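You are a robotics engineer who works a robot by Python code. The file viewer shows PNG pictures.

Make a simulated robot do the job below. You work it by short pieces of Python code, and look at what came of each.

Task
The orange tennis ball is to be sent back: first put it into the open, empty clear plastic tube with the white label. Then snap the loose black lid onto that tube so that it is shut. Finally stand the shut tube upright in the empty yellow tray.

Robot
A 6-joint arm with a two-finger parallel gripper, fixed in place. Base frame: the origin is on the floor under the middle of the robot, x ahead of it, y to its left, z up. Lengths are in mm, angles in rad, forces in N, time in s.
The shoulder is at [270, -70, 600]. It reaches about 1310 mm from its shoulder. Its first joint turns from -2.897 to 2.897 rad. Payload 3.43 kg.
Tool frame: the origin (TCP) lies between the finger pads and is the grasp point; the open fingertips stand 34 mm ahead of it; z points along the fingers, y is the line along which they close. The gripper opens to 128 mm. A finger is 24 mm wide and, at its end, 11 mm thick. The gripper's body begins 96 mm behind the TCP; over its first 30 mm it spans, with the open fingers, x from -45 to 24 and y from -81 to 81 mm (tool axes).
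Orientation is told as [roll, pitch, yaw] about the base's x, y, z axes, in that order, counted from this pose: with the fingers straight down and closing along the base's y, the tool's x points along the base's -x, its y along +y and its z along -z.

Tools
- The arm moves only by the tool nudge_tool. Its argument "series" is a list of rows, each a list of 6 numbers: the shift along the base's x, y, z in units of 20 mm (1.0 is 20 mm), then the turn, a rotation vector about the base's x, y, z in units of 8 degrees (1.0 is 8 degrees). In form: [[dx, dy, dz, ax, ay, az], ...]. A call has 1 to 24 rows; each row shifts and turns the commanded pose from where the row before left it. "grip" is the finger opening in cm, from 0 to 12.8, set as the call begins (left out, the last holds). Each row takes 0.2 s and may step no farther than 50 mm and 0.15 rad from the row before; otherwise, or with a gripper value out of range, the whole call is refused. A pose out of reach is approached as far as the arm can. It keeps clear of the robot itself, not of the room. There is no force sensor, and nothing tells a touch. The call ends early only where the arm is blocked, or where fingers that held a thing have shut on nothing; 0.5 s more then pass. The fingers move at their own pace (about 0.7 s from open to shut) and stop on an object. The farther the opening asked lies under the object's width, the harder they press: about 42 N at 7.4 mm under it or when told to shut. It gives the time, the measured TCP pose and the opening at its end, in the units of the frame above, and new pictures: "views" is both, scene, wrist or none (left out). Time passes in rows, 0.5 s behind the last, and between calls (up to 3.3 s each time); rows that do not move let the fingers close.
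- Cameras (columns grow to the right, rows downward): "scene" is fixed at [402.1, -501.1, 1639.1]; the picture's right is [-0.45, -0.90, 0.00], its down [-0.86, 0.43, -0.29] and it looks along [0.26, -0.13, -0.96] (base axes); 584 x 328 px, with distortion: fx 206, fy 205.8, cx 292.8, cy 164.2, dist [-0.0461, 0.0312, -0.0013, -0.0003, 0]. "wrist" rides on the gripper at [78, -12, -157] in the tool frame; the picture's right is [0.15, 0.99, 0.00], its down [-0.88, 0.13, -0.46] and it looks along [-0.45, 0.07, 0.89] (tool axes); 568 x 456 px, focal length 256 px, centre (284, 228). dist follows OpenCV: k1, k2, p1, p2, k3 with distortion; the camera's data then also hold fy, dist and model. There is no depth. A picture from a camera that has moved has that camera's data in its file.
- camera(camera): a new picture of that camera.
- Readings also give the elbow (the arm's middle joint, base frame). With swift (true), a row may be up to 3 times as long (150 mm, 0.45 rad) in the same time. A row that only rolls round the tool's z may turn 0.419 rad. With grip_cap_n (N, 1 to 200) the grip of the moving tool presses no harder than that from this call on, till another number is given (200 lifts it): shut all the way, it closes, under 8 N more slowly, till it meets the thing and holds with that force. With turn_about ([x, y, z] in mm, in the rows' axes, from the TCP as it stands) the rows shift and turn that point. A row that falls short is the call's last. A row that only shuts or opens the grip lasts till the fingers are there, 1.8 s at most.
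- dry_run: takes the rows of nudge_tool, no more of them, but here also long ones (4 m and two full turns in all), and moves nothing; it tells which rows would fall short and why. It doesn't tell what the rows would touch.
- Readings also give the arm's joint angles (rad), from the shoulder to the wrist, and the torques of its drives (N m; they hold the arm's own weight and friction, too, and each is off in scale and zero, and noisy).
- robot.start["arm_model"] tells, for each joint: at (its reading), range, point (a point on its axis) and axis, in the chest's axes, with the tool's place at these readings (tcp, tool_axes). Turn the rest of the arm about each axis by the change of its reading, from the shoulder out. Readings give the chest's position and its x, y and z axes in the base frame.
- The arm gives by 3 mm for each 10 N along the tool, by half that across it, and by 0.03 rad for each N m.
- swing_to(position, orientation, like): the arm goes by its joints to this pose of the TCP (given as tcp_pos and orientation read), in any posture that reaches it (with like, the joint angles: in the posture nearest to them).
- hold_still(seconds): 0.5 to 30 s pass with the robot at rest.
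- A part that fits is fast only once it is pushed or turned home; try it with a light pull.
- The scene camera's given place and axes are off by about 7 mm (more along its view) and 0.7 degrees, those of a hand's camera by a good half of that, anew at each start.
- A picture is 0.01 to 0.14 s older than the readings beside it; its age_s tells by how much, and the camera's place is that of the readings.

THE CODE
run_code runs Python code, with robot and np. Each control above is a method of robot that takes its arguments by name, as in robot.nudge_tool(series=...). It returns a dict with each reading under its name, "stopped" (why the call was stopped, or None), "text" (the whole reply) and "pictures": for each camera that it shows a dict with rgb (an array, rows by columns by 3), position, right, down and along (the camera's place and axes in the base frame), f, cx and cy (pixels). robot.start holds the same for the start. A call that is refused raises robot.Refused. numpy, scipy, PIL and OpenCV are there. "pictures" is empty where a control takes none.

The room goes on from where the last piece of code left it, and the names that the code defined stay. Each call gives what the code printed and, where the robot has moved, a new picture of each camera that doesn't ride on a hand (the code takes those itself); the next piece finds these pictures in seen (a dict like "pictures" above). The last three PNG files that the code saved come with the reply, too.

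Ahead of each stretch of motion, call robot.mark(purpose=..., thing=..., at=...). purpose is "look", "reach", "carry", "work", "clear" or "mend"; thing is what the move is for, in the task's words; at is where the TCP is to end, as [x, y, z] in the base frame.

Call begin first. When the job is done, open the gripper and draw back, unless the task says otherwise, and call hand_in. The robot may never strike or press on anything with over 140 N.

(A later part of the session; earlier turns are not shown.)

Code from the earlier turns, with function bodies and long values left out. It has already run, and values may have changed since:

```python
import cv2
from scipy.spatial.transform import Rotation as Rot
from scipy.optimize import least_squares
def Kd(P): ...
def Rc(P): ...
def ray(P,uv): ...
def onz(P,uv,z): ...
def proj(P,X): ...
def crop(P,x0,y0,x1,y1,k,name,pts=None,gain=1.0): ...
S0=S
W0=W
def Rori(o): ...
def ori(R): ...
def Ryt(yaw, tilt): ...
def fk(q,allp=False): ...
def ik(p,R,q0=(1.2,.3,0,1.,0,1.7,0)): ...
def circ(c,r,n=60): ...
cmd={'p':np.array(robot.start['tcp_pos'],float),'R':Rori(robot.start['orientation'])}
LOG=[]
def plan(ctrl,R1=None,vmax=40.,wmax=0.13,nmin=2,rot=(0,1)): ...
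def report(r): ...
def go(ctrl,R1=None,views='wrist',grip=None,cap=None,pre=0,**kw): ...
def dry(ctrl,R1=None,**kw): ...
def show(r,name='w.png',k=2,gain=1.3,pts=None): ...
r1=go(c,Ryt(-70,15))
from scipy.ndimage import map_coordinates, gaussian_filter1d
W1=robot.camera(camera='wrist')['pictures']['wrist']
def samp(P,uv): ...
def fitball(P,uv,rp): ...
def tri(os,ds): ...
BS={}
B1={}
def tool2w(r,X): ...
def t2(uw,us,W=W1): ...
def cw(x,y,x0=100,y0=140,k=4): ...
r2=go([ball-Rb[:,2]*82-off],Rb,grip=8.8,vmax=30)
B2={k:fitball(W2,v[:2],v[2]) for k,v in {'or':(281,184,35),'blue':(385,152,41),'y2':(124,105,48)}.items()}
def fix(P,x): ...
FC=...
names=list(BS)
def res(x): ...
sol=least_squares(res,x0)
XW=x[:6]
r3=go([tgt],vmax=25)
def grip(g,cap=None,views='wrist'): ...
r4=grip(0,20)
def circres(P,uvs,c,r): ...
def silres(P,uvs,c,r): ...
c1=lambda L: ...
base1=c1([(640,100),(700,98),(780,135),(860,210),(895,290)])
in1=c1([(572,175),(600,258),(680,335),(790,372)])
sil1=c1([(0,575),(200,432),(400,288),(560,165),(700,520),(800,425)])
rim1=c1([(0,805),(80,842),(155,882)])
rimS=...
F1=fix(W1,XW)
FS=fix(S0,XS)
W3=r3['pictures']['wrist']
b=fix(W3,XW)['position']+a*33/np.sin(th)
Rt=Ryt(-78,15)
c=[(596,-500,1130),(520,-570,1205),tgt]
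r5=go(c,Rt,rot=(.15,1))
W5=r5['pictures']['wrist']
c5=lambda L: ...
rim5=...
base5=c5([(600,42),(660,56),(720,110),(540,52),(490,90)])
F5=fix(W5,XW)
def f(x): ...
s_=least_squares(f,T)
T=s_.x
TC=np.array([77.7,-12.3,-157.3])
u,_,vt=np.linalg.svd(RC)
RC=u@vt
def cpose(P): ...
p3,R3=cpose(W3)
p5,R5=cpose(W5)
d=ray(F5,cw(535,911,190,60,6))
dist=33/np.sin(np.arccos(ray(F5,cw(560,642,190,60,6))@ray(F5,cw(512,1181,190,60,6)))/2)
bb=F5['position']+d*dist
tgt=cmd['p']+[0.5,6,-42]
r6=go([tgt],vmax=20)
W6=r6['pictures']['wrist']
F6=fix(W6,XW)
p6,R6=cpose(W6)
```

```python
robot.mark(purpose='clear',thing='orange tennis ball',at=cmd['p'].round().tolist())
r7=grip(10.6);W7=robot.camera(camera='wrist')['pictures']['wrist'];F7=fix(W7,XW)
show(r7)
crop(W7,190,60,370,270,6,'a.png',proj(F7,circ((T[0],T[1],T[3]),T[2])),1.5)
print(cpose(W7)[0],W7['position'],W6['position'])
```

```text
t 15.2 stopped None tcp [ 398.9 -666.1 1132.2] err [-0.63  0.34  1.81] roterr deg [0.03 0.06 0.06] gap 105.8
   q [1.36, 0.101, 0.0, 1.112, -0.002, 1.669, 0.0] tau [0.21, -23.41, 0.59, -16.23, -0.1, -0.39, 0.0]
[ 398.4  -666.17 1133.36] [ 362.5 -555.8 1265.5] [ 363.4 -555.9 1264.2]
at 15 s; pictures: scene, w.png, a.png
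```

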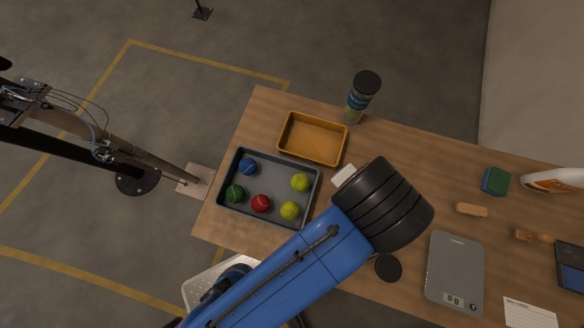

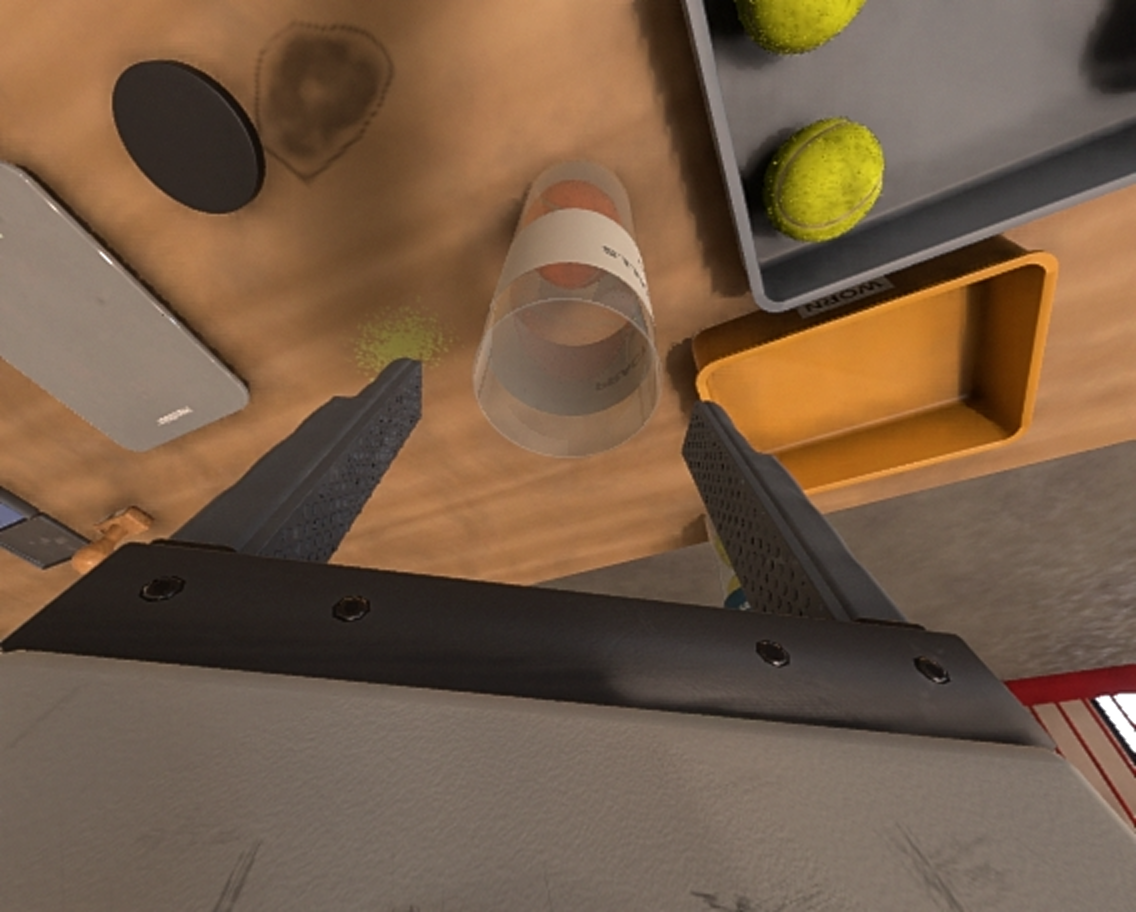

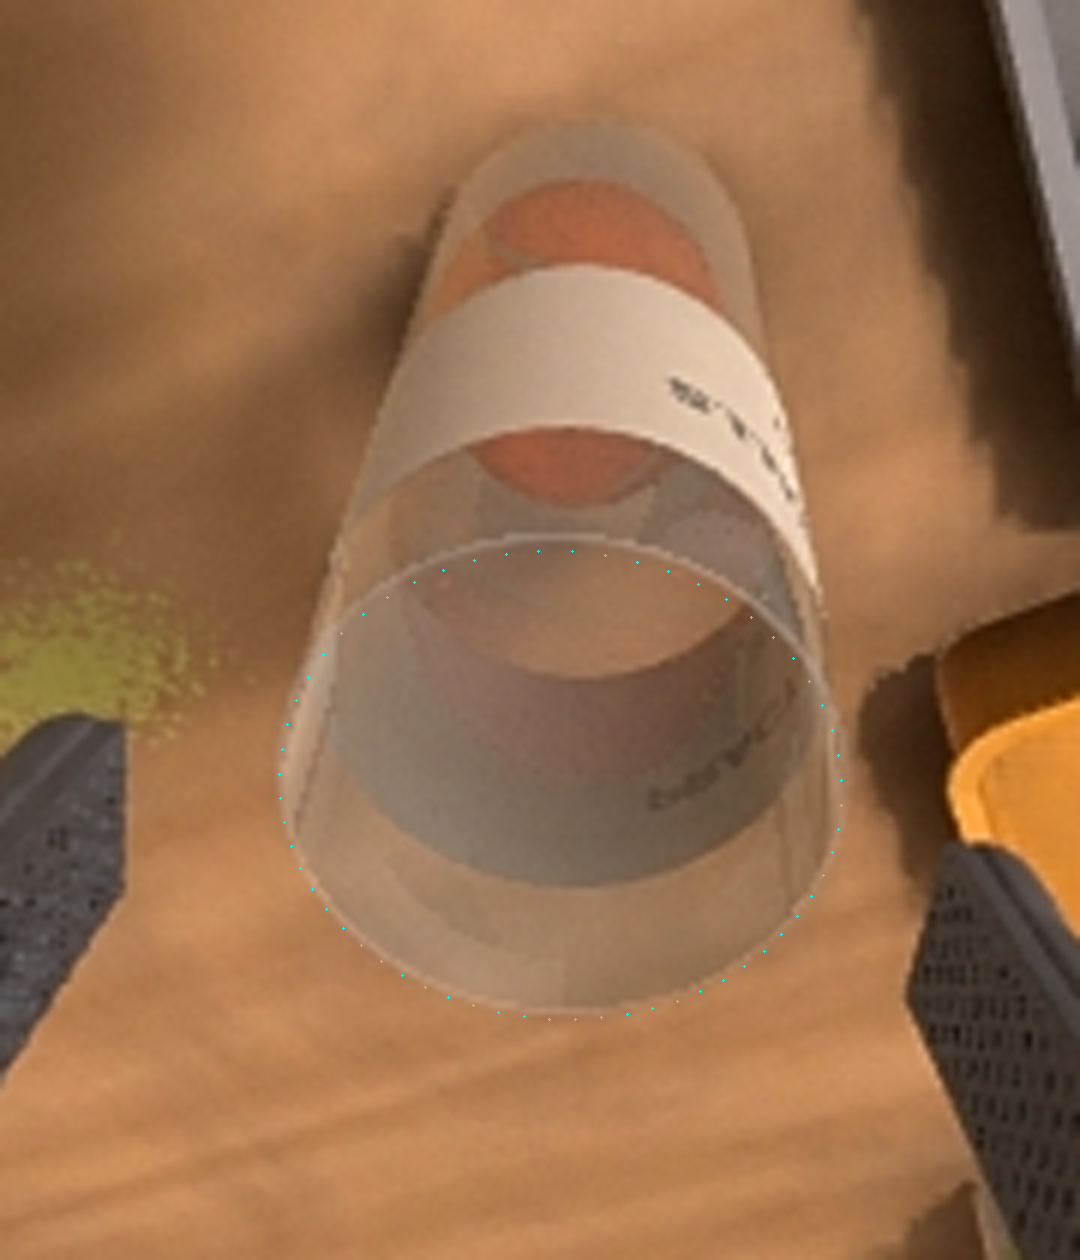

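```python
def hull(P,c,r,h,n=240):
    A=proj(P,np.r_[circ(c,r,n),circ((c[0],c[1],c[2]+h),r,n)])
    i=cv2.convexHull(A.astype(np.float32),returnPoints=False).ravel();return A[i]
def polyres(C,uvs):
    A=C;B=np.roll(C,-1,0);D=B-A;L=np.linalg.norm(D,axis=1);N=np.c_[D[:,1],-D[:,0]]/L[:,None]
    if np.mean(np.sum(N*(A-A.mean(0)),1))<0:N=-N
    return np.max(np.einsum('ijk,jk->ij',uvs[:,None]-A[None],N),1)
def edges(P,C,w=4,mode='out',step=4):
    Tn=np.roll(C,-1,0)-np.roll(C,1,0);N=np.c_[Tn[:,1],-Tn[:,0]];N/=np.linalg.norm(N,axis=1)[:,None]
    if np.mean(np.sum(N*(C-C.mean(0)),1))<0:N=-N
    C=C[::step];N=N[::step];t=np.arange(-w,w+.01,.1)
    v=samp(P,C[:,None]+N[:,None]*t[None,:,None])
    if mode=='out': g=gaussian_filter1d(v[...,0],5,axis=1,order=1,mode='nearest')
    elif mode=='ridge': g=-gaussian_filter1d(v.mean(2),6,axis=1,order=2,mode='nearest');g[:,:12]=-9;g[:,-12:]=-9
    else: g=np.linalg.norm(gaussian_filter1d(v,5,axis=1,order=1,mode='nearest'),axis=2)
    return C+N*t[g.argmax(1)][:,None],g.max(1)
L=np.r_[onz(F5,(108.5,55),885)[:2],881,41,9]
for w_ in (8,4,3):
    E=[(P,edges(P,hull(P,L[:3],L[3],L[4]),w_)[0]) for P in (F5,F6,F7,FS)]
    s_=least_squares(lambda x:np.concatenate([polyres(hull(P,x[:3],x[3],x[4]),e) for P,e in E]),L,loss='soft_l1',f_scale=.5,diff_step=1e-5);L=s_.x
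    print(L,[np.std(polyres(hull(P,L[:3],L[3],L[4]),e)).round(2) for P,e in E])
for P,e in E:
    s_=least_squares(lambda x:polyres(hull(P,(x[0],x[1],880),x[2],x[3]),e),L[[0,1,3,4]],diff_step=1e-5);print(s_.x,np.std(s_.fun))
print('scale corners',onz(FS,[(433,229),(424,293),(484,245)],900))
```

```text
[ 128.62 -732.27  841.46   46.5    12.39] [np.float64(0.24), np.float64(0.42), np.float64(0.7), np.float64(0.43)]
[ 128.88 -732.05  841.87   46.43   12.46] [np.float64(0.24), np.float64(0.44), np.float64(0.69), np.float64(0.44)]
[ 128.68 -732.2   841.48   46.47   12.5 ] [np.float64(0.25), np.float64(0.44), np.float64(0.69), np.float64(0.44)]
[ 148.7  -717.89   42.53   11.11] 0.12837772922673055
[ 150.98 -716.57   42.58   10.73] 0.10912812714094973
[ 149.2  -716.14   42.56   10.93] 0.11085070929053535
[ 142.38 -722.71   43.08   13.56] 0.08113199281426267
scale corners [[  176.23  -927.24   900.  ]
 [   33.3   -779.69   900.  ]
 [   57.76 -1047.2    900.  ]]
at 15 s; pictures: none, as the robot has not moved
```

```python
yc=onz(F5,[(346.5,170),(507,113),(497.5,199),(367,233)],935);print(yc,yc.mean(0))
print(onz(FS,[cw(592,955,270,60,9),cw(66,788,270,60,9),cw(186,463,270,60,9),cw(688,600,270,60,9)],935))
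for p in [(402,-672,1160),(402,-672,1190),(560,-690,1190),(610,-700,1190),(630,-700,1180),(640,-700,1150),(640,-700,1122)]:
    for t in (8,12,15,20):
        print(p,t,*ik(np.array(p),Ryt(np.degrees(np.arctan2(p[1]+70,p[0]-270)),t)))
```

```text
[[ 524.46 -728.47  935.  ]
 [ 680.07 -572.75  935.  ]
 [ 791.15 -681.53  935.  ]
 [ 631.99 -835.2   935.  ]] [ 656.92 -704.49  935.  ]
[[ 521.69 -729.01  935.  ]
 [ 678.96 -574.91  935.  ]
 [ 790.5  -685.26  935.  ]
 [ 637.43 -843.59  935.  ]]
(402, -672, 1160) 8 [ 1.36  0.22  0.    0.89  0.    1.9  -0.  ] 0.0
(402, -672, 1160) 12 [ 1.36  0.17  0.    0.95  0.    1.81 -0.  ] 0.0
(402, -672, 1160) 15 [ 1.36  0.14  0.    1.    0.    1.74 -0.  ] 0.0
(402, -672, 1160) 20 [ 1.36  0.1   0.    1.08  0.    1.62 -0.  ] 0.0
(402, -672, 1190) 8 [ 1.36  0.27  0.    0.74  0.    2.   -0.  ] 0.0
(402, -672, 1190) 12 [ 1.36  0.22  0.    0.82  0.    1.9  -0.  ] 0.0
(402, -672, 1190) 15 [ 1.36  0.18  0.    0.87  0.    1.82 -0.  ] 0.0
(402, -672, 1190) 20 [ 1.36  0.13  0.    0.96  0.    1.7  -0.  ] 0.0
(560, -690, 1190) 8 [ 1.13  0.52  0.    0.3   0.    2.18 -0.  ] 0.0
(560, -690, 1190) 12 [ 1.13  0.41  0.    0.51  0.    2.01 -0.  ] 0.0
(560, -690, 1190) 15 [ 1.13  0.36  0.    0.61  0.    1.91 -0.  ] 0.0
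(560, -690, 1190) 20 [ 1.13  0.29  0.    0.74  0.    1.76 -0.  ] 0.0
(610, -700, 1190) 8 [ 1.08  0.6   0.    0.17  0.    2.21 -0.  ] 0.0488
(610, -700, 1190) 12 [ 1.08  0.59  0.    0.17  0.    2.16 -0.  ] 0.0113
(610, -700, 1190) 15 [ 1.08  0.48  0.    0.39  0.    2.01 -0.  ] 0.0
(610, -700, 1190) 20 [ 1.08  0.38  0.    0.6   0.    1.82 -0.  ] 0.0
(630, -700, 1180) 8 [ 1.05  0.61  0.    0.17  0.    2.2  -0.  ] 0.0442
(630, -700, 1180) 12 [ 1.05  0.61  0.    0.17  0.    2.15 -0.  ] 0.0065
(630, -700, 1180) 15 [ 1.05  0.48  0.    0.42  0.    1.98 -0.  ] 0.0
(630, -700, 1180) 20 [ 1.05  0.38  0.    0.62  0.    1.79 -0.  ] 0.0
(640, -700, 1150) 8 [ 1.04  0.56  0.    0.34  0.    2.1  -0.  ] 0.0
(640, -700, 1150) 12 [ 1.04  0.46  0.    0.53  0.    1.94 -0.  ] 0.0
(640, -700, 1150) 15 [ 1.04  0.41  0.    0.63  0.    1.84 -0.  ] 0.0
(640, -700, 1150) 20 [ 1.04  0.34  0.    0.77  0.    1.69 -0.  ] 0.0
(640, -700, 1122) 8 [ 1.04  0.46  0.    0.61  0.    1.94 -0.  ] 0.0
(640, -700, 1122) 12 [ 1.04  0.4   0.    0.71  0.    1.82 -0.  ] 0.0
(640, -700, 1122) 15 [ 1.04  0.36  0.    0.78  0.    1.74 -0.  ] 0.0
(640, -700, 1122) 20 [ 1.04  0.3   0.    0.89  0.    1.61 -0.  ] 0.0
at 15 s; pictures: none, as the robot has not moved
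```

```python
Rl=Ryt(-100,15);lid=np.array([149,-717,887.5])
c=[(385,-666,1195),(160,-695,1200),lid-Rl[:,2]*(31+45)]
dry(c,Rl)
robot.mark(purpose='reach',thing='black lid',at=(lid-Rl[:,2]*31).round().tolist())
r8=go(c,Rl,rot=(.05,.85));W8=r8['pictures']['wrist'];F8=fix(W8,XW);show(r8)
p8,R8=cpose(W8);print(p8,p8-cmd['p'],np.degrees(ori(R8)))
```

```text
12 rows
[[400.0, -666.0, 1130.0], [396.0, -667.0, 1139.0], [377.0, -668.0, 1157.0], [339.0, -673.0, 1168.0], [299.0, -678.0, 1166.0], [261.0, -682.0, 1155.0], [227.0, -687.0, 1135.0], [199.0, -691.0, 1107.0], [178.0, -694.0, 1073.0], [164.0, -696.0, 1036.0], [155.0, -697.0, 997.0], [153.0, -698.0, 970.0], [152.0, -698.0, 961.0]]
every row is in reach
t 18.1 stopped None tcp [ 152.  -694.   961.9] err [-0.42  3.63  0.99] roterr deg [-0.11 -0.21  0.14] gap 105.8
   q [1.766, 0.063, 0.0, 1.522, 0.01, 1.293, -0.024] tau [-0.08, -23.86, 0.58, -18.11, -0.17, -0.46, -0.04]
[ 150.5  -694.57  961.95] [-1.91  3.06  1.04] [  0.14 -15.02 -99.84]
at 18 s; pictures: scene, w.png
```

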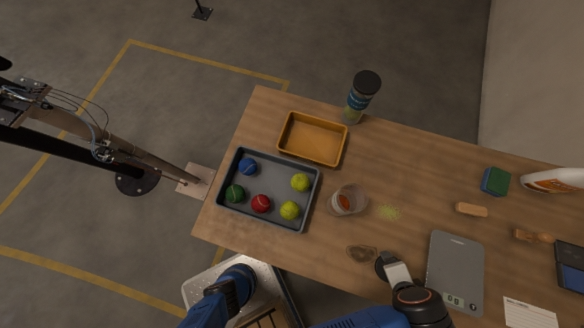

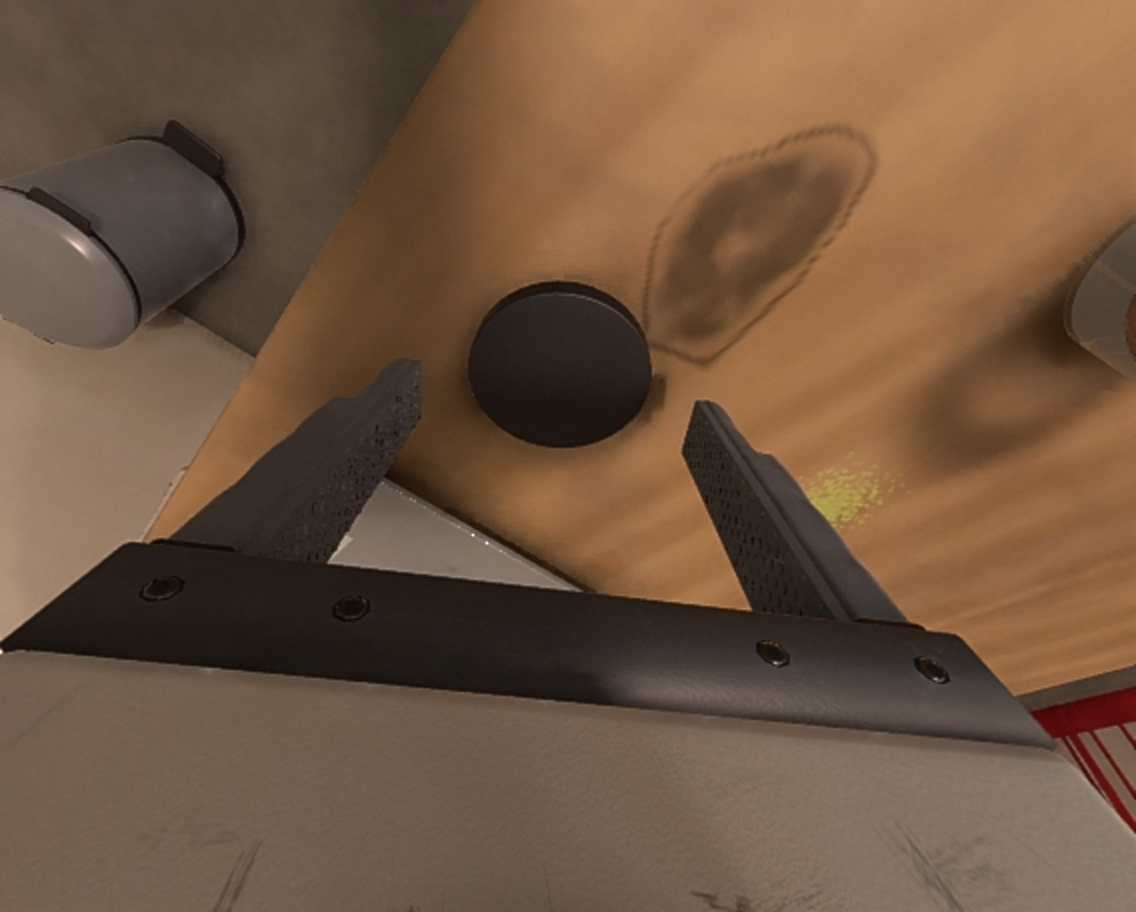

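```python
V={1:r1,2:r2,3:r3,4:r4,5:r5,6:r6,7:r7,8:r8}
def WP(i): return V[i]['pictures']['wrist']
def prior(r):
    p,R=cpose(r['pictures']['wrist']);u,_,vt=np.linalg.svd(.6*R+.4*Rori(r['orientation']));return .6*p+.4*np.array(r['tcp_pos']),u@vt
def camat(P,p,R,xw):
    Q=dict(P);Q['position']=p+R@TC;Q['right'],Q['down'],Q['along']=RC@R.T;return fix(Q,xw)
BP={k:np.r_[sol.x[15+2*i:17+2*i],915.5] for i,k in enumerate(names)}
BO={1:B1,2:B2}
for i,ks in {3:['or','blue'],4:['blue'],5:['y1'],6:['y1'],7:['y1']}.items():
    BO[i]={}
    for k in ks:
        F=fix(WP(i),XW);uv=proj(F,BP[k]);e=np.cross(BP[k]-F['position'],F['down']);e/=np.linalg.norm(e)
        BO[i][k]=fitball(WP(i),uv,np.linalg.norm(proj(F,BP[k]-33*e)-uv))
LE={}
for i in (5,6,7,8):
    F=fix(WP(i),XW);l=np.array([149,-717,42.5,11])
    for w_ in (8,3):
        e=edges(F,hull(F,(l[0],l[1],880),l[2],l[3]),w_,step=6)[0]
        l=least_squares(lambda x:polyres(hull(F,(x[0],x[1],880),x[2],x[3]),e),l,loss='soft_l1',f_scale=.3,diff_step=1e-5).x
    LE[i]=e;print(i,l)
LES=E[3][1][::2]
RE={5:rim5}
for i in (7,):
    F=fix(WP(i),XW);t=np.array([402,-670.5,38])
    for w_ in (3,2.5):
        e,g=edges(F,proj(F,circ((t[0],t[1],1091.5),t[2],240)),w_,'ridge',5)
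        s2=least_squares(lambda x:circres(F,e,(x[0],x[1],1091.5),x[2]),t,loss='cauchy',f_scale=.3);t=s2.x
    RE[i]=e[np.abs(s2.fun)<.8];print(t,len(RE[i]),np.std(s2.fun))
FCT=[(X,uv) for _,_,X,uv in FC]+[((12,-52.9,34),cw(126,722,190,60,6)),((-12,-52.9,34),cw(125,888,190,60,6)),((12,52.9,34),cw(946,841,190,60,6)),((-12,52.9,34),cw(905,995,190,60,6))]
def unpack(x):
    d=dict(xw=x[:6],xs=x[6:12],zb=x[12],hw=x[13],tz=x[14],B={k:np.r_[x[15+2*i:17+2*i],x[12]] for i,k in enumerate(names)},lid=x[25:30],tube=x[30:34],rb=x[34])
    d['pose']={}
    for j,i in enumerate(V):
        p,R=PR[i];e=x[35+6*j:41+6*j];d['pose'][i]=(p+e[:3],Rot.from_rotvec(np.radians(e[3:])).as_matrix()@R)
    return d
def res2(x):
    d=unpack(x);xw,xs=d['xw'],d['xs'];l=d['lid'];t=d['tube']
    o=[xw[:3]/2.5,xw[3:]/.28,xs[:3]/[4,4,7],xs[3:]/.45,[(d['hw']-12)/1,(d['tz']-34)/.7,(d['rb']-33)/.4,(d['zb']-33-3-l[2])/1.5],(x[35:].reshape(-1,6)/[.6,.6,.6,.12,.12,.12]).ravel()]
    C={i:camat(WP(i),*d['pose'][i],xw) for i in V};FS=fix(S0,xs)
    for P,P0,BB,sg in [(C[i],WP(i),BO[i],.3) for i in BO]+[(FS,S0,BS,.3)]:
        for k,(a,th) in BB.items():
            o.append((proj(P,d['B'][k])-proj(P0,P0['position']+a*300))/sg);o.append([(np.arcsin(d['rb']/np.linalg.norm(d['B'][k]-P['position']))-th)*P['f']/.3])
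    for i,e in LE.items():o.append(polyres(hull(C[i],l[:3],l[3],l[4]),e)/.8)
    o.append(polyres(hull(FS,l[:3],l[3],l[4]),LES)/1.)
    for i,e in RE.items():o.append(circres(C[i],e,(t[0],t[1],t[3]),t[2]-.4)/.8)
    o+=[circres(C[1],base1,(t[0],t[1],l[2]),t[2])/1.,silres(C[1],sil1,t[:2],t[2])/1.5,circres(C[1],rim1,(t[0],t[1],t[3]),t[2])/1.5]
    Pt=camat(W1,np.zeros(3),np.eye(3),xw)
    for X,uv in FCT:o.append((proj(Pt,(np.sign(X[0])*d['hw'],X[1],d['tz']))-uv)/.6)
    return np.concatenate(o)
PR={i:prior(V[i]) for i in V}
x0=np.r_[sol.x,149,-717,880,42.5,11,402,-671,38,1091,33,np.zeros(6*len(V))]
def jac(f,x,h=1e-2):
    f0=f(x);return np.array([(f(x+h*e)-f0)/h for e in np.eye(len(x))]).T
sb=least_squares(res2,x0,jac=lambda x:jac(res2,x),max_nfev=12);D=unpack(sb.x);sd=np.sqrt(np.diag(np.linalg.inv(sb.jac.T@sb.jac)))
print({k:v for k,v in D.items() if k!='pose'});print(sd[:35]);print(sb.x[35:].reshape(-1,6));print(2*sb.cost,len(sb.fun))
print(D['pose'][8][0],np.degrees(ori(D['pose'][8][1])))
```

```text
5 [ 148.63 -717.94   42.57   11.03]
6 [ 150.9  -716.69   42.64   10.55]
7 [ 149.16 -716.19   42.59   10.78]
8 [ 147.58 -715.32   42.58   11.08]
[ 402.04 -670.19   37.94] 44 0.41672609370333485
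{'xw': array([4.02, 2.23, 3.87, 0.01, 0.26, 0.02]), 'xs': array([ 1.71,  1.83, 17.25,  0.34, -0.29,  0.76]), 'zb': np.float64(915.0114017348128), 'hw': np.float64(11.419933052356674), 'tz': np.float64(33.59681169832067), 'B': {'or': array([ 603.06, -519.2 ,  915.01]), 'blue': array([ 667.15, -448.63,  915.01]), 'y1': array([ 529.91, -588.09,  915.01]), 'red': array([ 525.55, -434.43,  915.01]), 'y2': array([ 461.55, -512.34,  915.01])}, 'lid': array([ 148.58, -715.62,  879.14,   42.75,   10.4 ]), 'tube': array([ 402.73, -670.78,   38.06, 1091.34]), 'rb': np.float64(32.93164396356218)}
[0.51 0.58 0.79 0.14 0.13 0.08 3.08 3.08 2.05 0.25 0.23 0.13 1.08 0.18 0.67 0.49 0.65 0.66 0.55 0.49 0.73 0.53 0.56 0.46 0.61 0.62 0.85 1.24 0.2  0.7  0.42
 0.78 0.23 1.2  0.13]
[[ 0.42 -0.26 -0.23  0.01 -0.08 -0.01]
 [-0.39  0.7  -0.4   0.03  0.03 -0.  ]
 [-0.2  -0.05  0.07  0.01 -0.   -0.01]
 [ 0.13  0.09 -0.06 -0.    0.   -0.  ]
 [-0.31  0.35 -0.03 -0.01 -0.08 -0.03]
 [-0.21 -0.11  0.31 -0.02  0.06 -0.02]
 [ 0.34 -0.63  0.4   0.02  0.05  0.02]
 [ 0.24 -0.06  0.07 -0.   -0.02  0.  ]]
68.0369449923281 404
[ 151.34 -694.41  962.  ] [  0.19 -15.04 -99.88]
at 18 s; pictures: none, as the robot has not moved
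```

```python
XW=D['xw'];XS=D['xs'];LID=D['lid'].copy();TUBE=D['tube'].copy()
tip=np.array([148.5,-716.3,884.0])
tgt=tip-Rl[:,2]*34-np.array([-.8,2,1.5])
r9=go([tgt],vmax=18);W9=r9['pictures']['wrist'];show(r9)
PT=camat(W1,np.zeros(3),np.eye(3),XW)
def lidfit(P,p,R,c0,w0=5,free=False,name=None):
    F=camat(P,p,R,XW);l=np.array(c0,float)
    for w_ in (w0,3,2):
        e,g=edges(F,hull(F,l[:3],LID[3],LID[4]),w_,step=3)
        s=least_squares(lambda x:polyres(hull(F,x,LID[3],LID[4]),e),l,loss='cauchy',f_scale=.3,diff_step=1e-5);l=s.x
    if name:crop(F,190,110,370,270,6,name,np.r_[hull(F,l,LID[3],LID[4],60)],1.8)
    return l,np.median(np.abs(s.fun))
p9,R9=prior(r9);l,e=lidfit(W9,p9,R9,LID[:3],name='a.png')
print(p9,np.degrees(ori(R9)),'lid',l,e,'tip - lid bottom centre',p9+R9[:,2]*34-l)
```

```text
t 19.3 stopped None tcp [ 148.4 -707.7  915.6] err [-2.43  1.93  0.26] roterr deg [-0.11 -0.21  0.14] gap 105.8
   q [1.765, 0.086, 0.0, 1.588, 0.01, 1.206, -0.024] tau [0.19, -24.93, 0.76, -18.07, -0.09, -0.41, -0.07]
[ 149.02 -709.12  916.17] [  0.18 -15.01 -99.96] lid [ 148.29 -716.27  878.58] 0.10903072012612536 tip - lid bottom centre [-0.69 -1.54  4.74]
at 19 s; pictures: scene, w.png, a.png
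```

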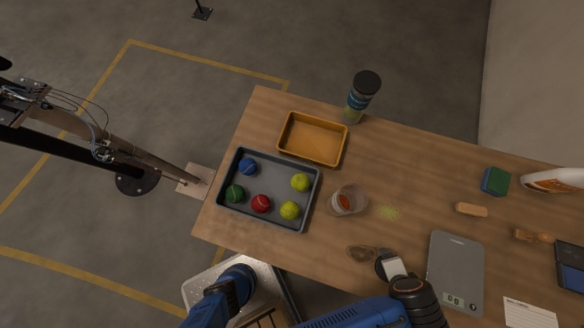

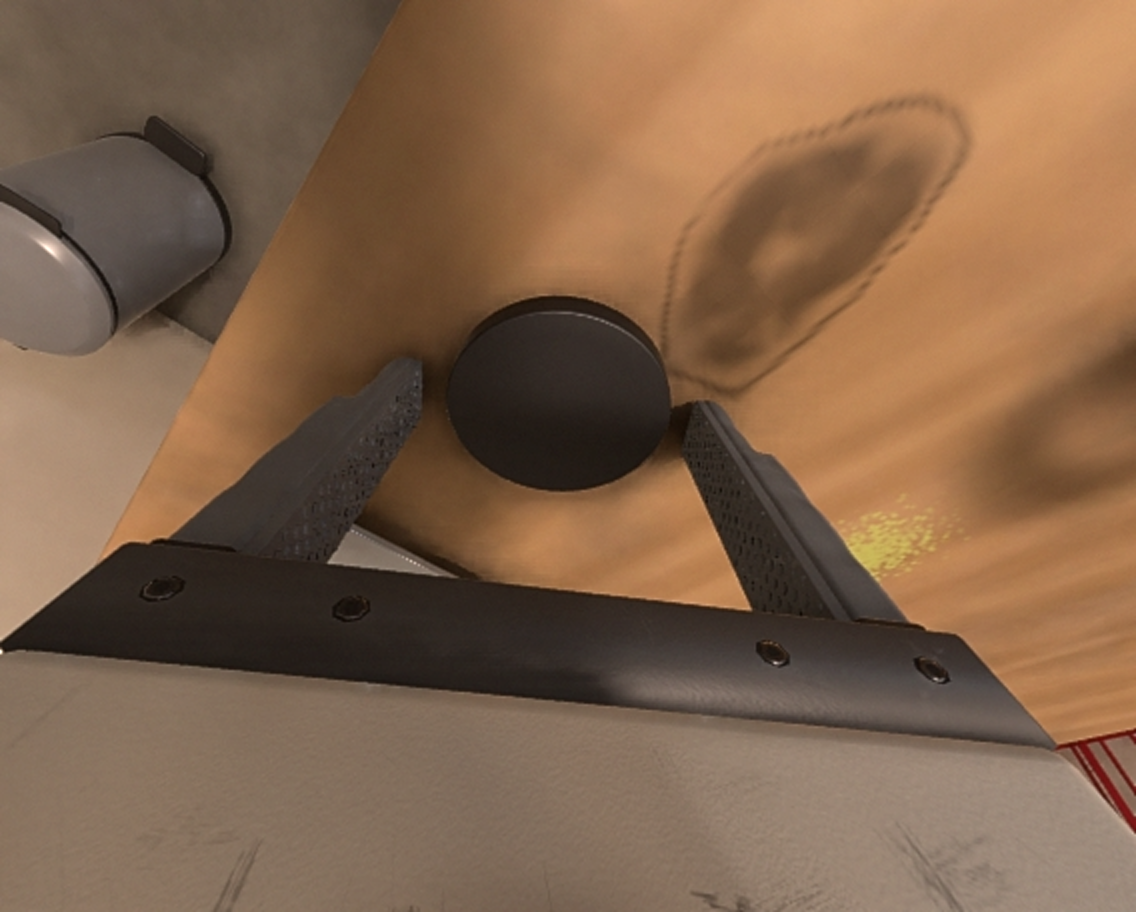

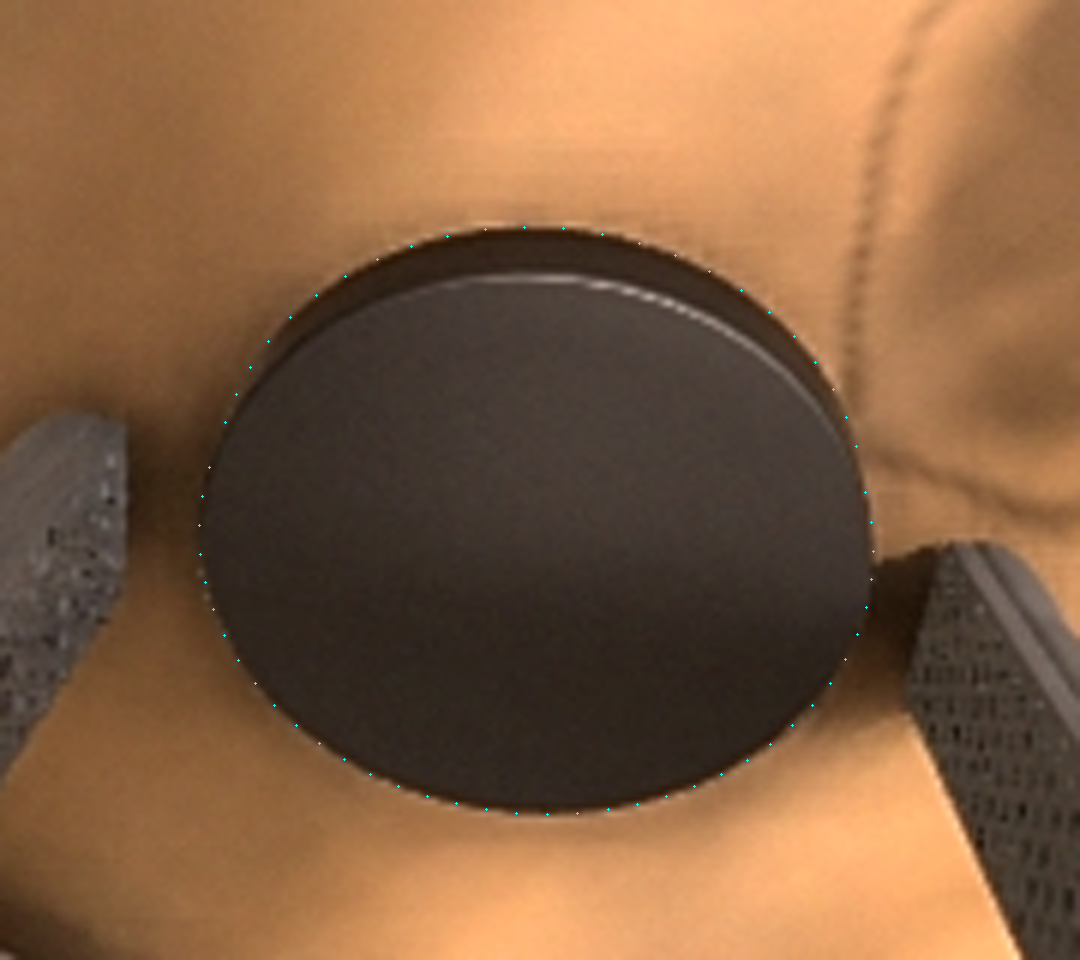

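```python
r10=grip(0,30);W10=r10['pictures']['wrist']
p10,R10=prior(r10);l,e=lidfit(W10,p10,R10,l,name='a.png')
print(p10,np.degrees(ori(R10)),'lid',l,e,'in tool',(l-p10)@R10)
LT=(l-p10)@R10
```

```text
t 20.6 stopped None tcp [ 148.6 -708.   915.9] err [-2.23  1.63  0.56] roterr deg [0.22 0.02 0.23] gap 85.0
   q [1.761, 0.086, 0.0, 1.585, 0.005, 1.21, -0.021] tau [0.23, -24.26, 0.7, -18.49, -0.1, -0.32, -0.03]
[ 148.82 -707.99  916.66] [ -0.09 -14.77 -99.83] lid [ 147.58 -715.03  878.64] 0.10895974246815664 in tool [ 2.78  0.03 38.59]
at 21 s; pictures: scene, a.png
```

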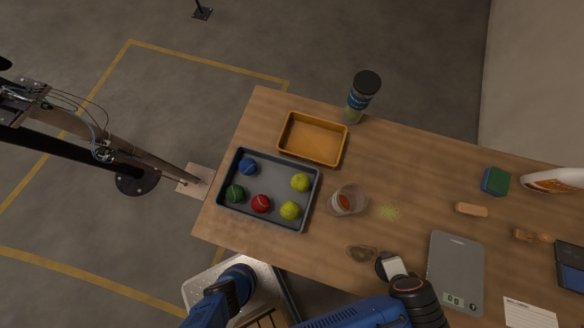

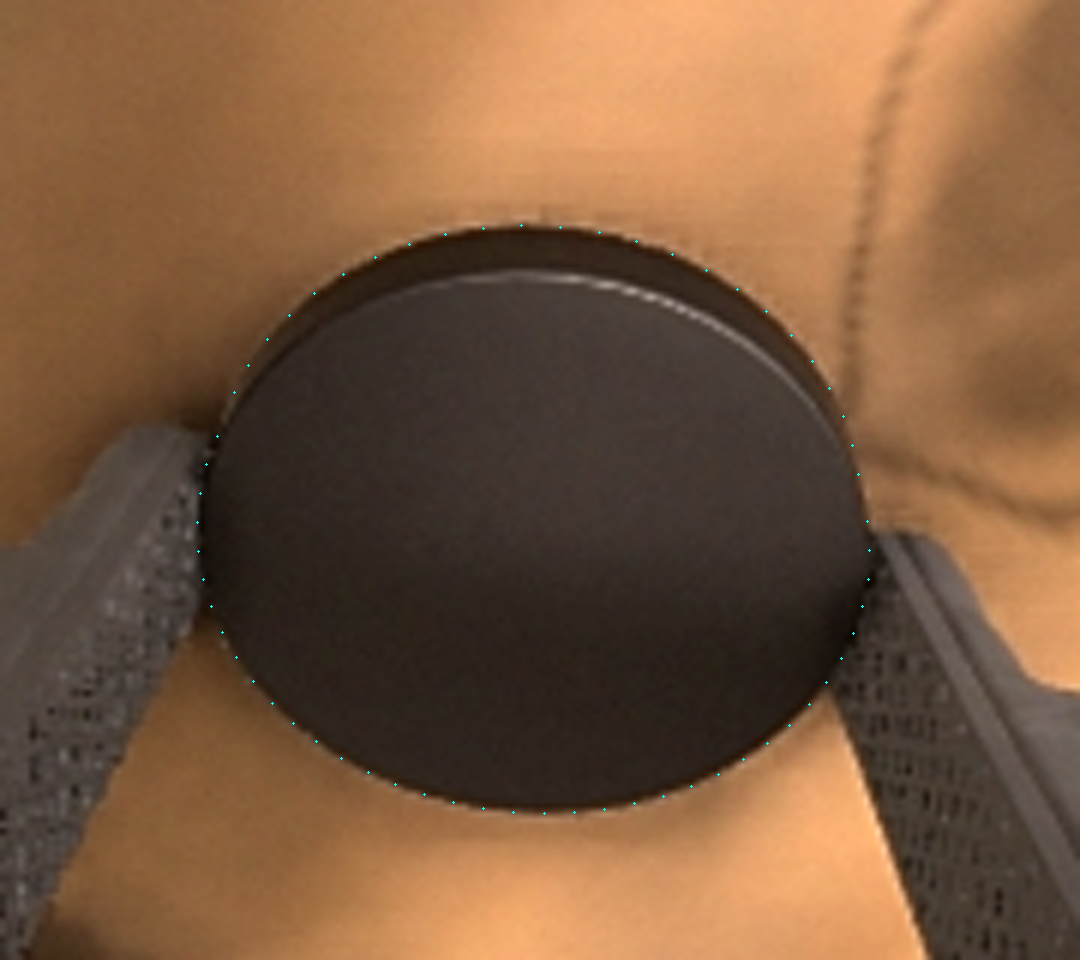

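```python
tgt=np.array([TUBE[0],TUBE[1],TUBE[3]+20])-Rt@LT-np.array([0,0,2.])
c=[(148,-705,1195),(270,-682,1200),tgt]
dry(c,Rt)
robot.mark(purpose='carry',thing='black lid',at=(tgt-[0,0,20]).round().tolist())
r11=go(c,Rt,rot=(.15,.95),cap=42);W11=r11['pictures']['wrist'];show(r11)
p11,R11=prior(r11);l,e=lidfit(W11,p11,R11,p11+R11@LT)
print(p11,p11-cmd['p'],np.degrees(ori(R11)),'lid',l,e,'in tool',(l-p11)@R11)
F11=camat(W11,p11,R11,XW)
crop(W11,190,60,370,270,6,'a.png',np.r_[proj(F11,circ((TUBE[0],TUBE[1],TUBE[3]),TUBE[2])),hull(F11,l,LID[3],LID[4],60)],1.5)
```

```text
14 rows
[[151.0, -710.0, 915.0], [151.0, -709.0, 924.0], [151.0, -709.0, 950.0], [153.0, -708.0, 987.0], [158.0, -706.0, 1025.0], [166.0, -704.0, 1062.0], [178.0, -701.0, 1097.0], [197.0, -697.0, 1130.0], [225.0, -692.0, 1155.0], [259.0, -686.0, 1170.0], [296.0, -680.0, 1173.0], [333.0, -674.0, 1169.0], [369.0, -668.0, 1159.0], [393.0, -665.0, 1150.0], [401.0, -664.0, 1147.0]]
every row is in reach
t 23.8 stopped None tcp [ 400.2 -661.6 1148.6] err [-0.98  2.04  1.26] roterr deg [ 0.2  -0.18  0.08] gap 85.1
   q [1.358, 0.108, 0.0, 1.068, 0.003, 1.703, 0.003] tau [0.75, -24.33, 0.69, -15.83, -0.04, -0.43, -0.11]
[ 400.29 -662.3  1148.08] [-0.89  1.34  0.75] [  0.16 -14.89 -78.03] lid [ 401.95 -669.31 1110.02] 0.11353282141500287 in tool [ 2.82  0.07 38.64]
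at 24 s; pictures: scene, w.png, a.png
```

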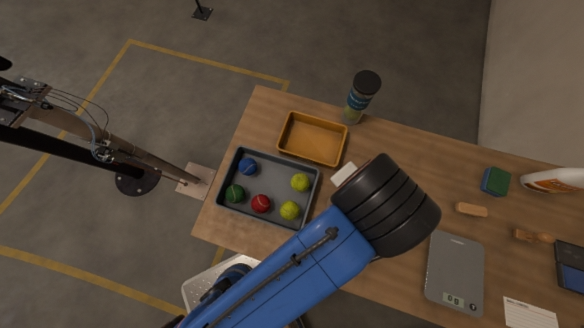

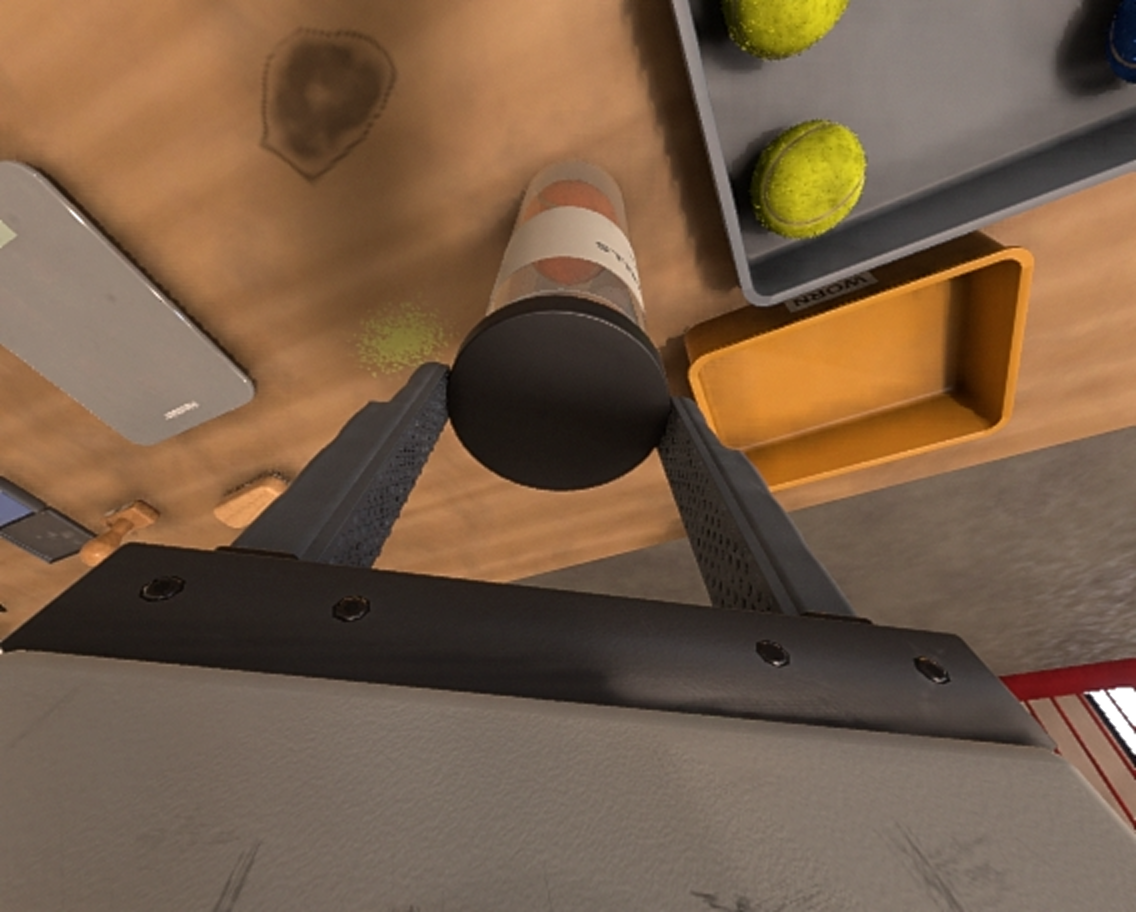

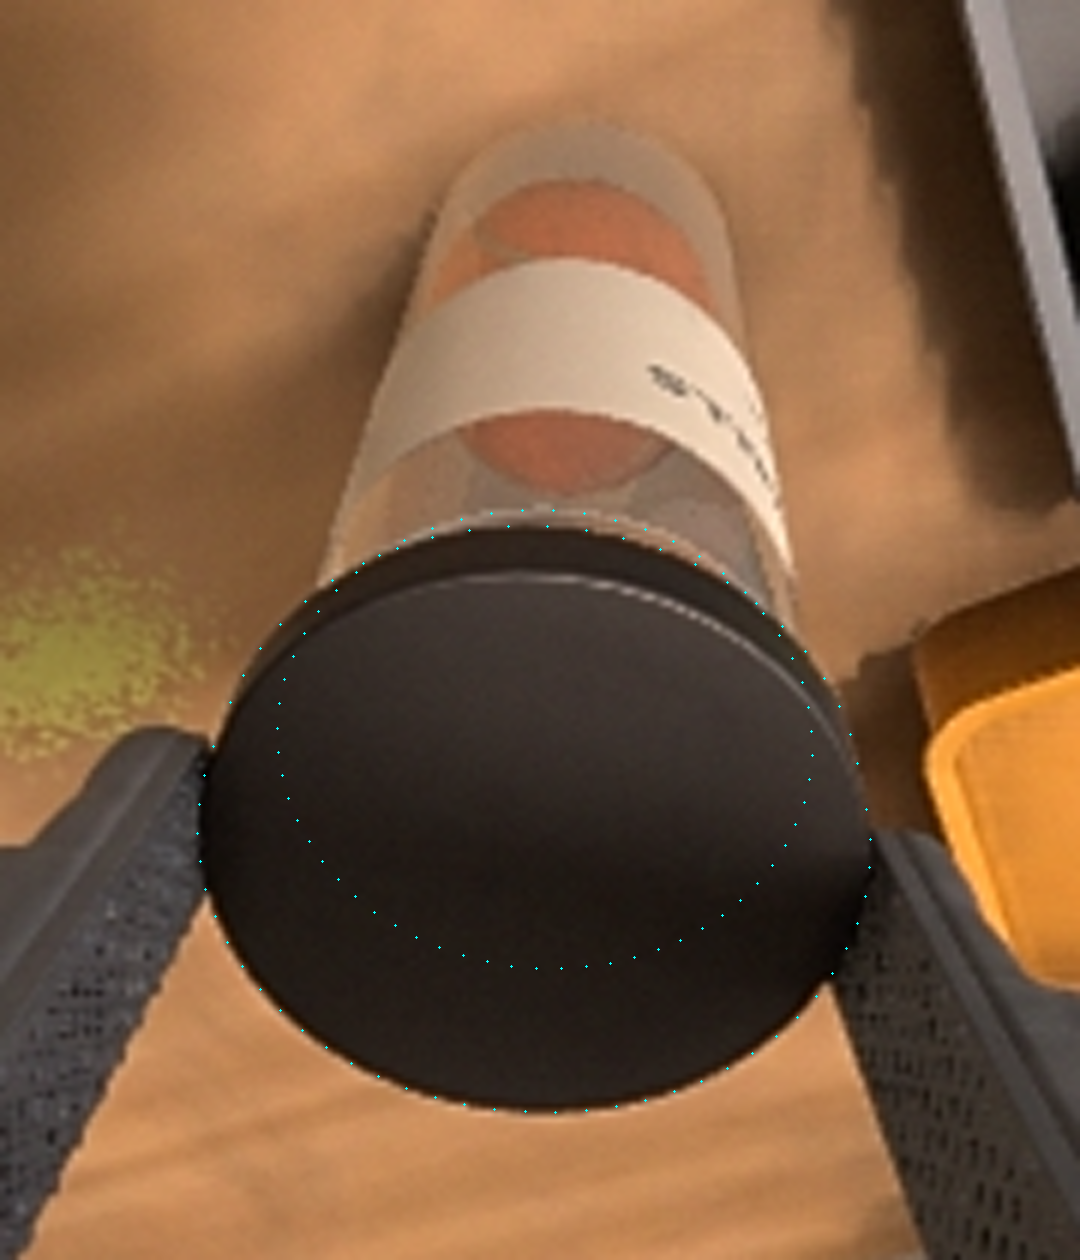

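```python
F7=camat(WP(7),*D['pose'][7],XW)
def arc(c,r,a0=-62,a1=62,n=50,yaw=102):
    a=np.radians(yaw+np.linspace(a0,a1,n));return np.c_[c[0]+r*np.cos(a),c[1]+r*np.sin(a),np.full(n,c[2])]
def arced(F,c,r,w=3,**k):
    e,g=edges(F,proj(F,arc(c,r,**k)),w,'any',1);return e[1:-1]
ZL=[]
for uv in (cw(590,264,190,60,6),cw(575,425,190,60,6)):
    z=least_squares(lambda x:circres(F7,uv,(TUBE[0],TUBE[1],x[0]),TUBE[2]),[1060. if len(ZL) else 980.],diff_step=1e-5).x[0]
    e=arced(F7,(TUBE[0],TUBE[1],z),TUBE[2]);s=least_squares(lambda x:circres(F7,e,(TUBE[0],TUBE[1],x[0]),TUBE[2]),[z],loss='cauchy',f_scale=.3,diff_step=1e-5)
    ZL.append(s.x[0]);print(s.x,np.std(s.fun))
def tubefit(F,c0=None,w0=4):
    t=np.array(TUBE[:2] if c0 is None else c0,float)
    for w_ in (w0,2):
        Es=[arced(F,(t[0],t[1],z),TUBE[2],w_) for z in ZL]
        s=least_squares(lambda x:np.concatenate([circres(F,e,(x[0],x[1],z),TUBE[2]) for e,z in zip(Es,ZL)]),t,loss='cauchy',f_scale=.3,diff_step=1e-5);t=s.x
    return t,np.median(np.abs(s.fun))
for i in (5,6,7):print(i,tubefit(camat(WP(i),*D['pose'][i],XW)))
print(tubefit(F11),l)
```

```text
[987.68] 0.6077835843596445
[1058.68] 0.769088116279359
5 (array([ 402.36, -670.82]), np.float64(0.1905858389394538))
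6 (array([ 402.59, -670.81]), np.float64(0.16598728672379548))
7 (array([ 402.53, -670.84]), np.float64(0.19291664424271604))
(array([ 403.01, -670.24]), np.float64(0.17928006595353535)) [ 401.95 -669.31 1110.02]
at 24 s; pictures: none, as the robot has not moved
```

```python
def check(r,name='a.png'):
    P=r['pictures']['wrist'];p,R=prior(r);l,e=lidfit(P,p,R,p+R@LT);F=camat(P,p,R,XW);t,et=tubefit(F)
    print('pose',p,'pose-cmd',p-cmd['p'],np.degrees(ori(R)),'\nlid',l,round(e,2),'in tool',(l-p)@R,'tube',t,round(et,2),'tube-lid',t+[.2,0]-l[:2],'lid bottom over rim',round(l[2]-TUBE[3],2))
    crop(P,190,60,370,270,6,name,np.r_[proj(F,arc((t[0],t[1],ZL[0]),TUBE[2],n=20)),proj(F,arc((t[0],t[1],ZL[1]),TUBE[2],n=20)),hull(F,l,LID[3],LID[4],60)],1.5)
r12=go([cmd['p']+[1.2,-.9,-17]],vmax=10);check(r12)
```

```text
t 24.6 stopped None tcp [ 400.3 -663.  1130.1] err [-2.08  1.54 -0.24] roterr deg [ 0.2  -0.18  0.08] gap 85.1
   q [1.356, 0.093, 0.0, 1.127, 0.003, 1.66, 0.005] tau [0.6, -23.38, 0.7, -16.82, 0.01, -0.3, -0.09]
pose [ 399.3  -663.73 1130.97] pose-cmd [-3.08  0.81  0.63] [  0.12 -14.87 -78.01] 
lid [ 400.94 -670.72 1092.92] 0.1 in tool [ 2.82  0.07 38.62] tube [ 400.8 -671.2] 0.14 tube-lid [ 0.06 -0.47] lid bottom over rim 1.58
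at 25 s; pictures: scene, a.png
```

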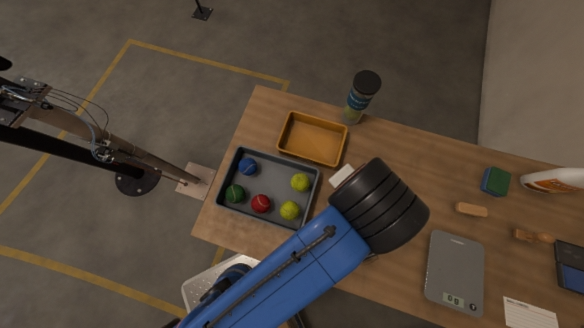

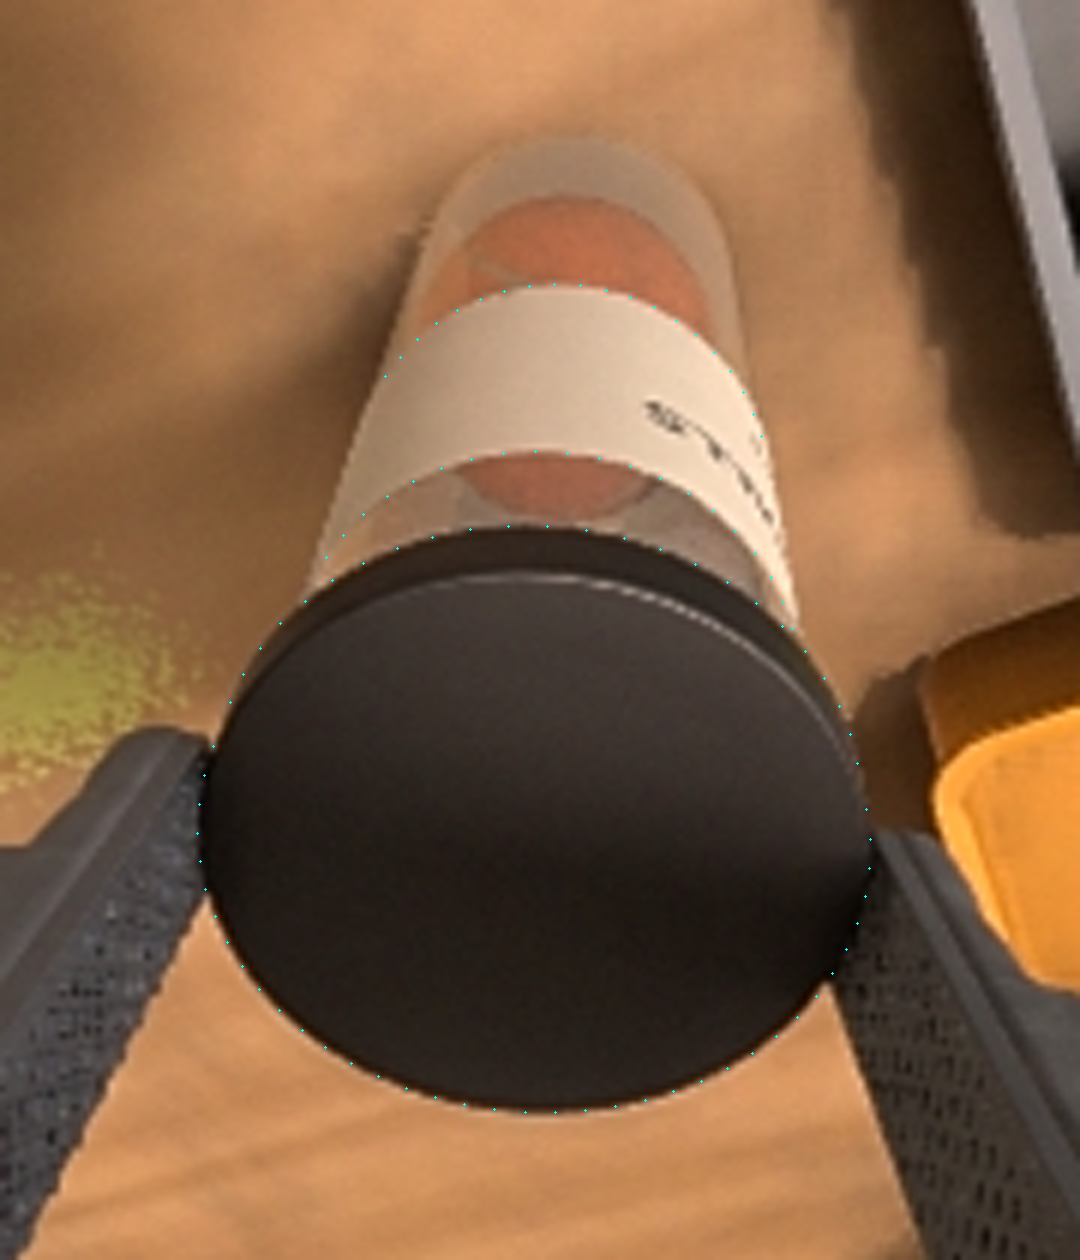

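```python
robot.mark(purpose='work',thing='black lid',at=[402,-665,1120])
def force(r,r0):
    q=np.array(r['joint angles']);J=np.array([(fk(q+1e-4*e)[0]+fk(q+1e-4*e)[1][:,2]*32-fk(q)[0]-fk(q)[1][:,2]*32)/1e-1 for e in np.eye(7)])
    dt=np.array(r['joint torques'])-r0['joint torques'];return (-dt/np.where(np.abs(J[:,2])>.03,J[:,2],np.nan))[[1,3,5]]
r13=go([cmd['p']+[0,-.9,-15]],vmax=4);check(r13);print('F',force(r13,r12))
```

```text
t 25.9 stopped None tcp [ 401.  -664.1 1120.2] err [-1.38  1.34  4.86] roterr deg [ 0.11 -0.03  0.04] gap 85.1
   q [1.354, 0.087, 0.0, 1.155, 0.0, 1.637, 0.007] tau [-0.09, -18.35, 0.67, -13.08, 0.18, -0.11, -0.06]
pose [ 401.54 -664.49 1121.06] pose-cmd [-0.84  0.96  5.72] [  0.06 -14.94 -77.97] 
lid [ 403.14 -671.47 1083.1 ] 0.11 in tool [ 2.86  0.07 38.51] tube [ 402.55 -670.82] 0.18 tube-lid [-0.39  0.65] lid bottom over rim -8.23
F [8.18 7.19 2.59]
at 26 s; pictures: scene, a.png
```

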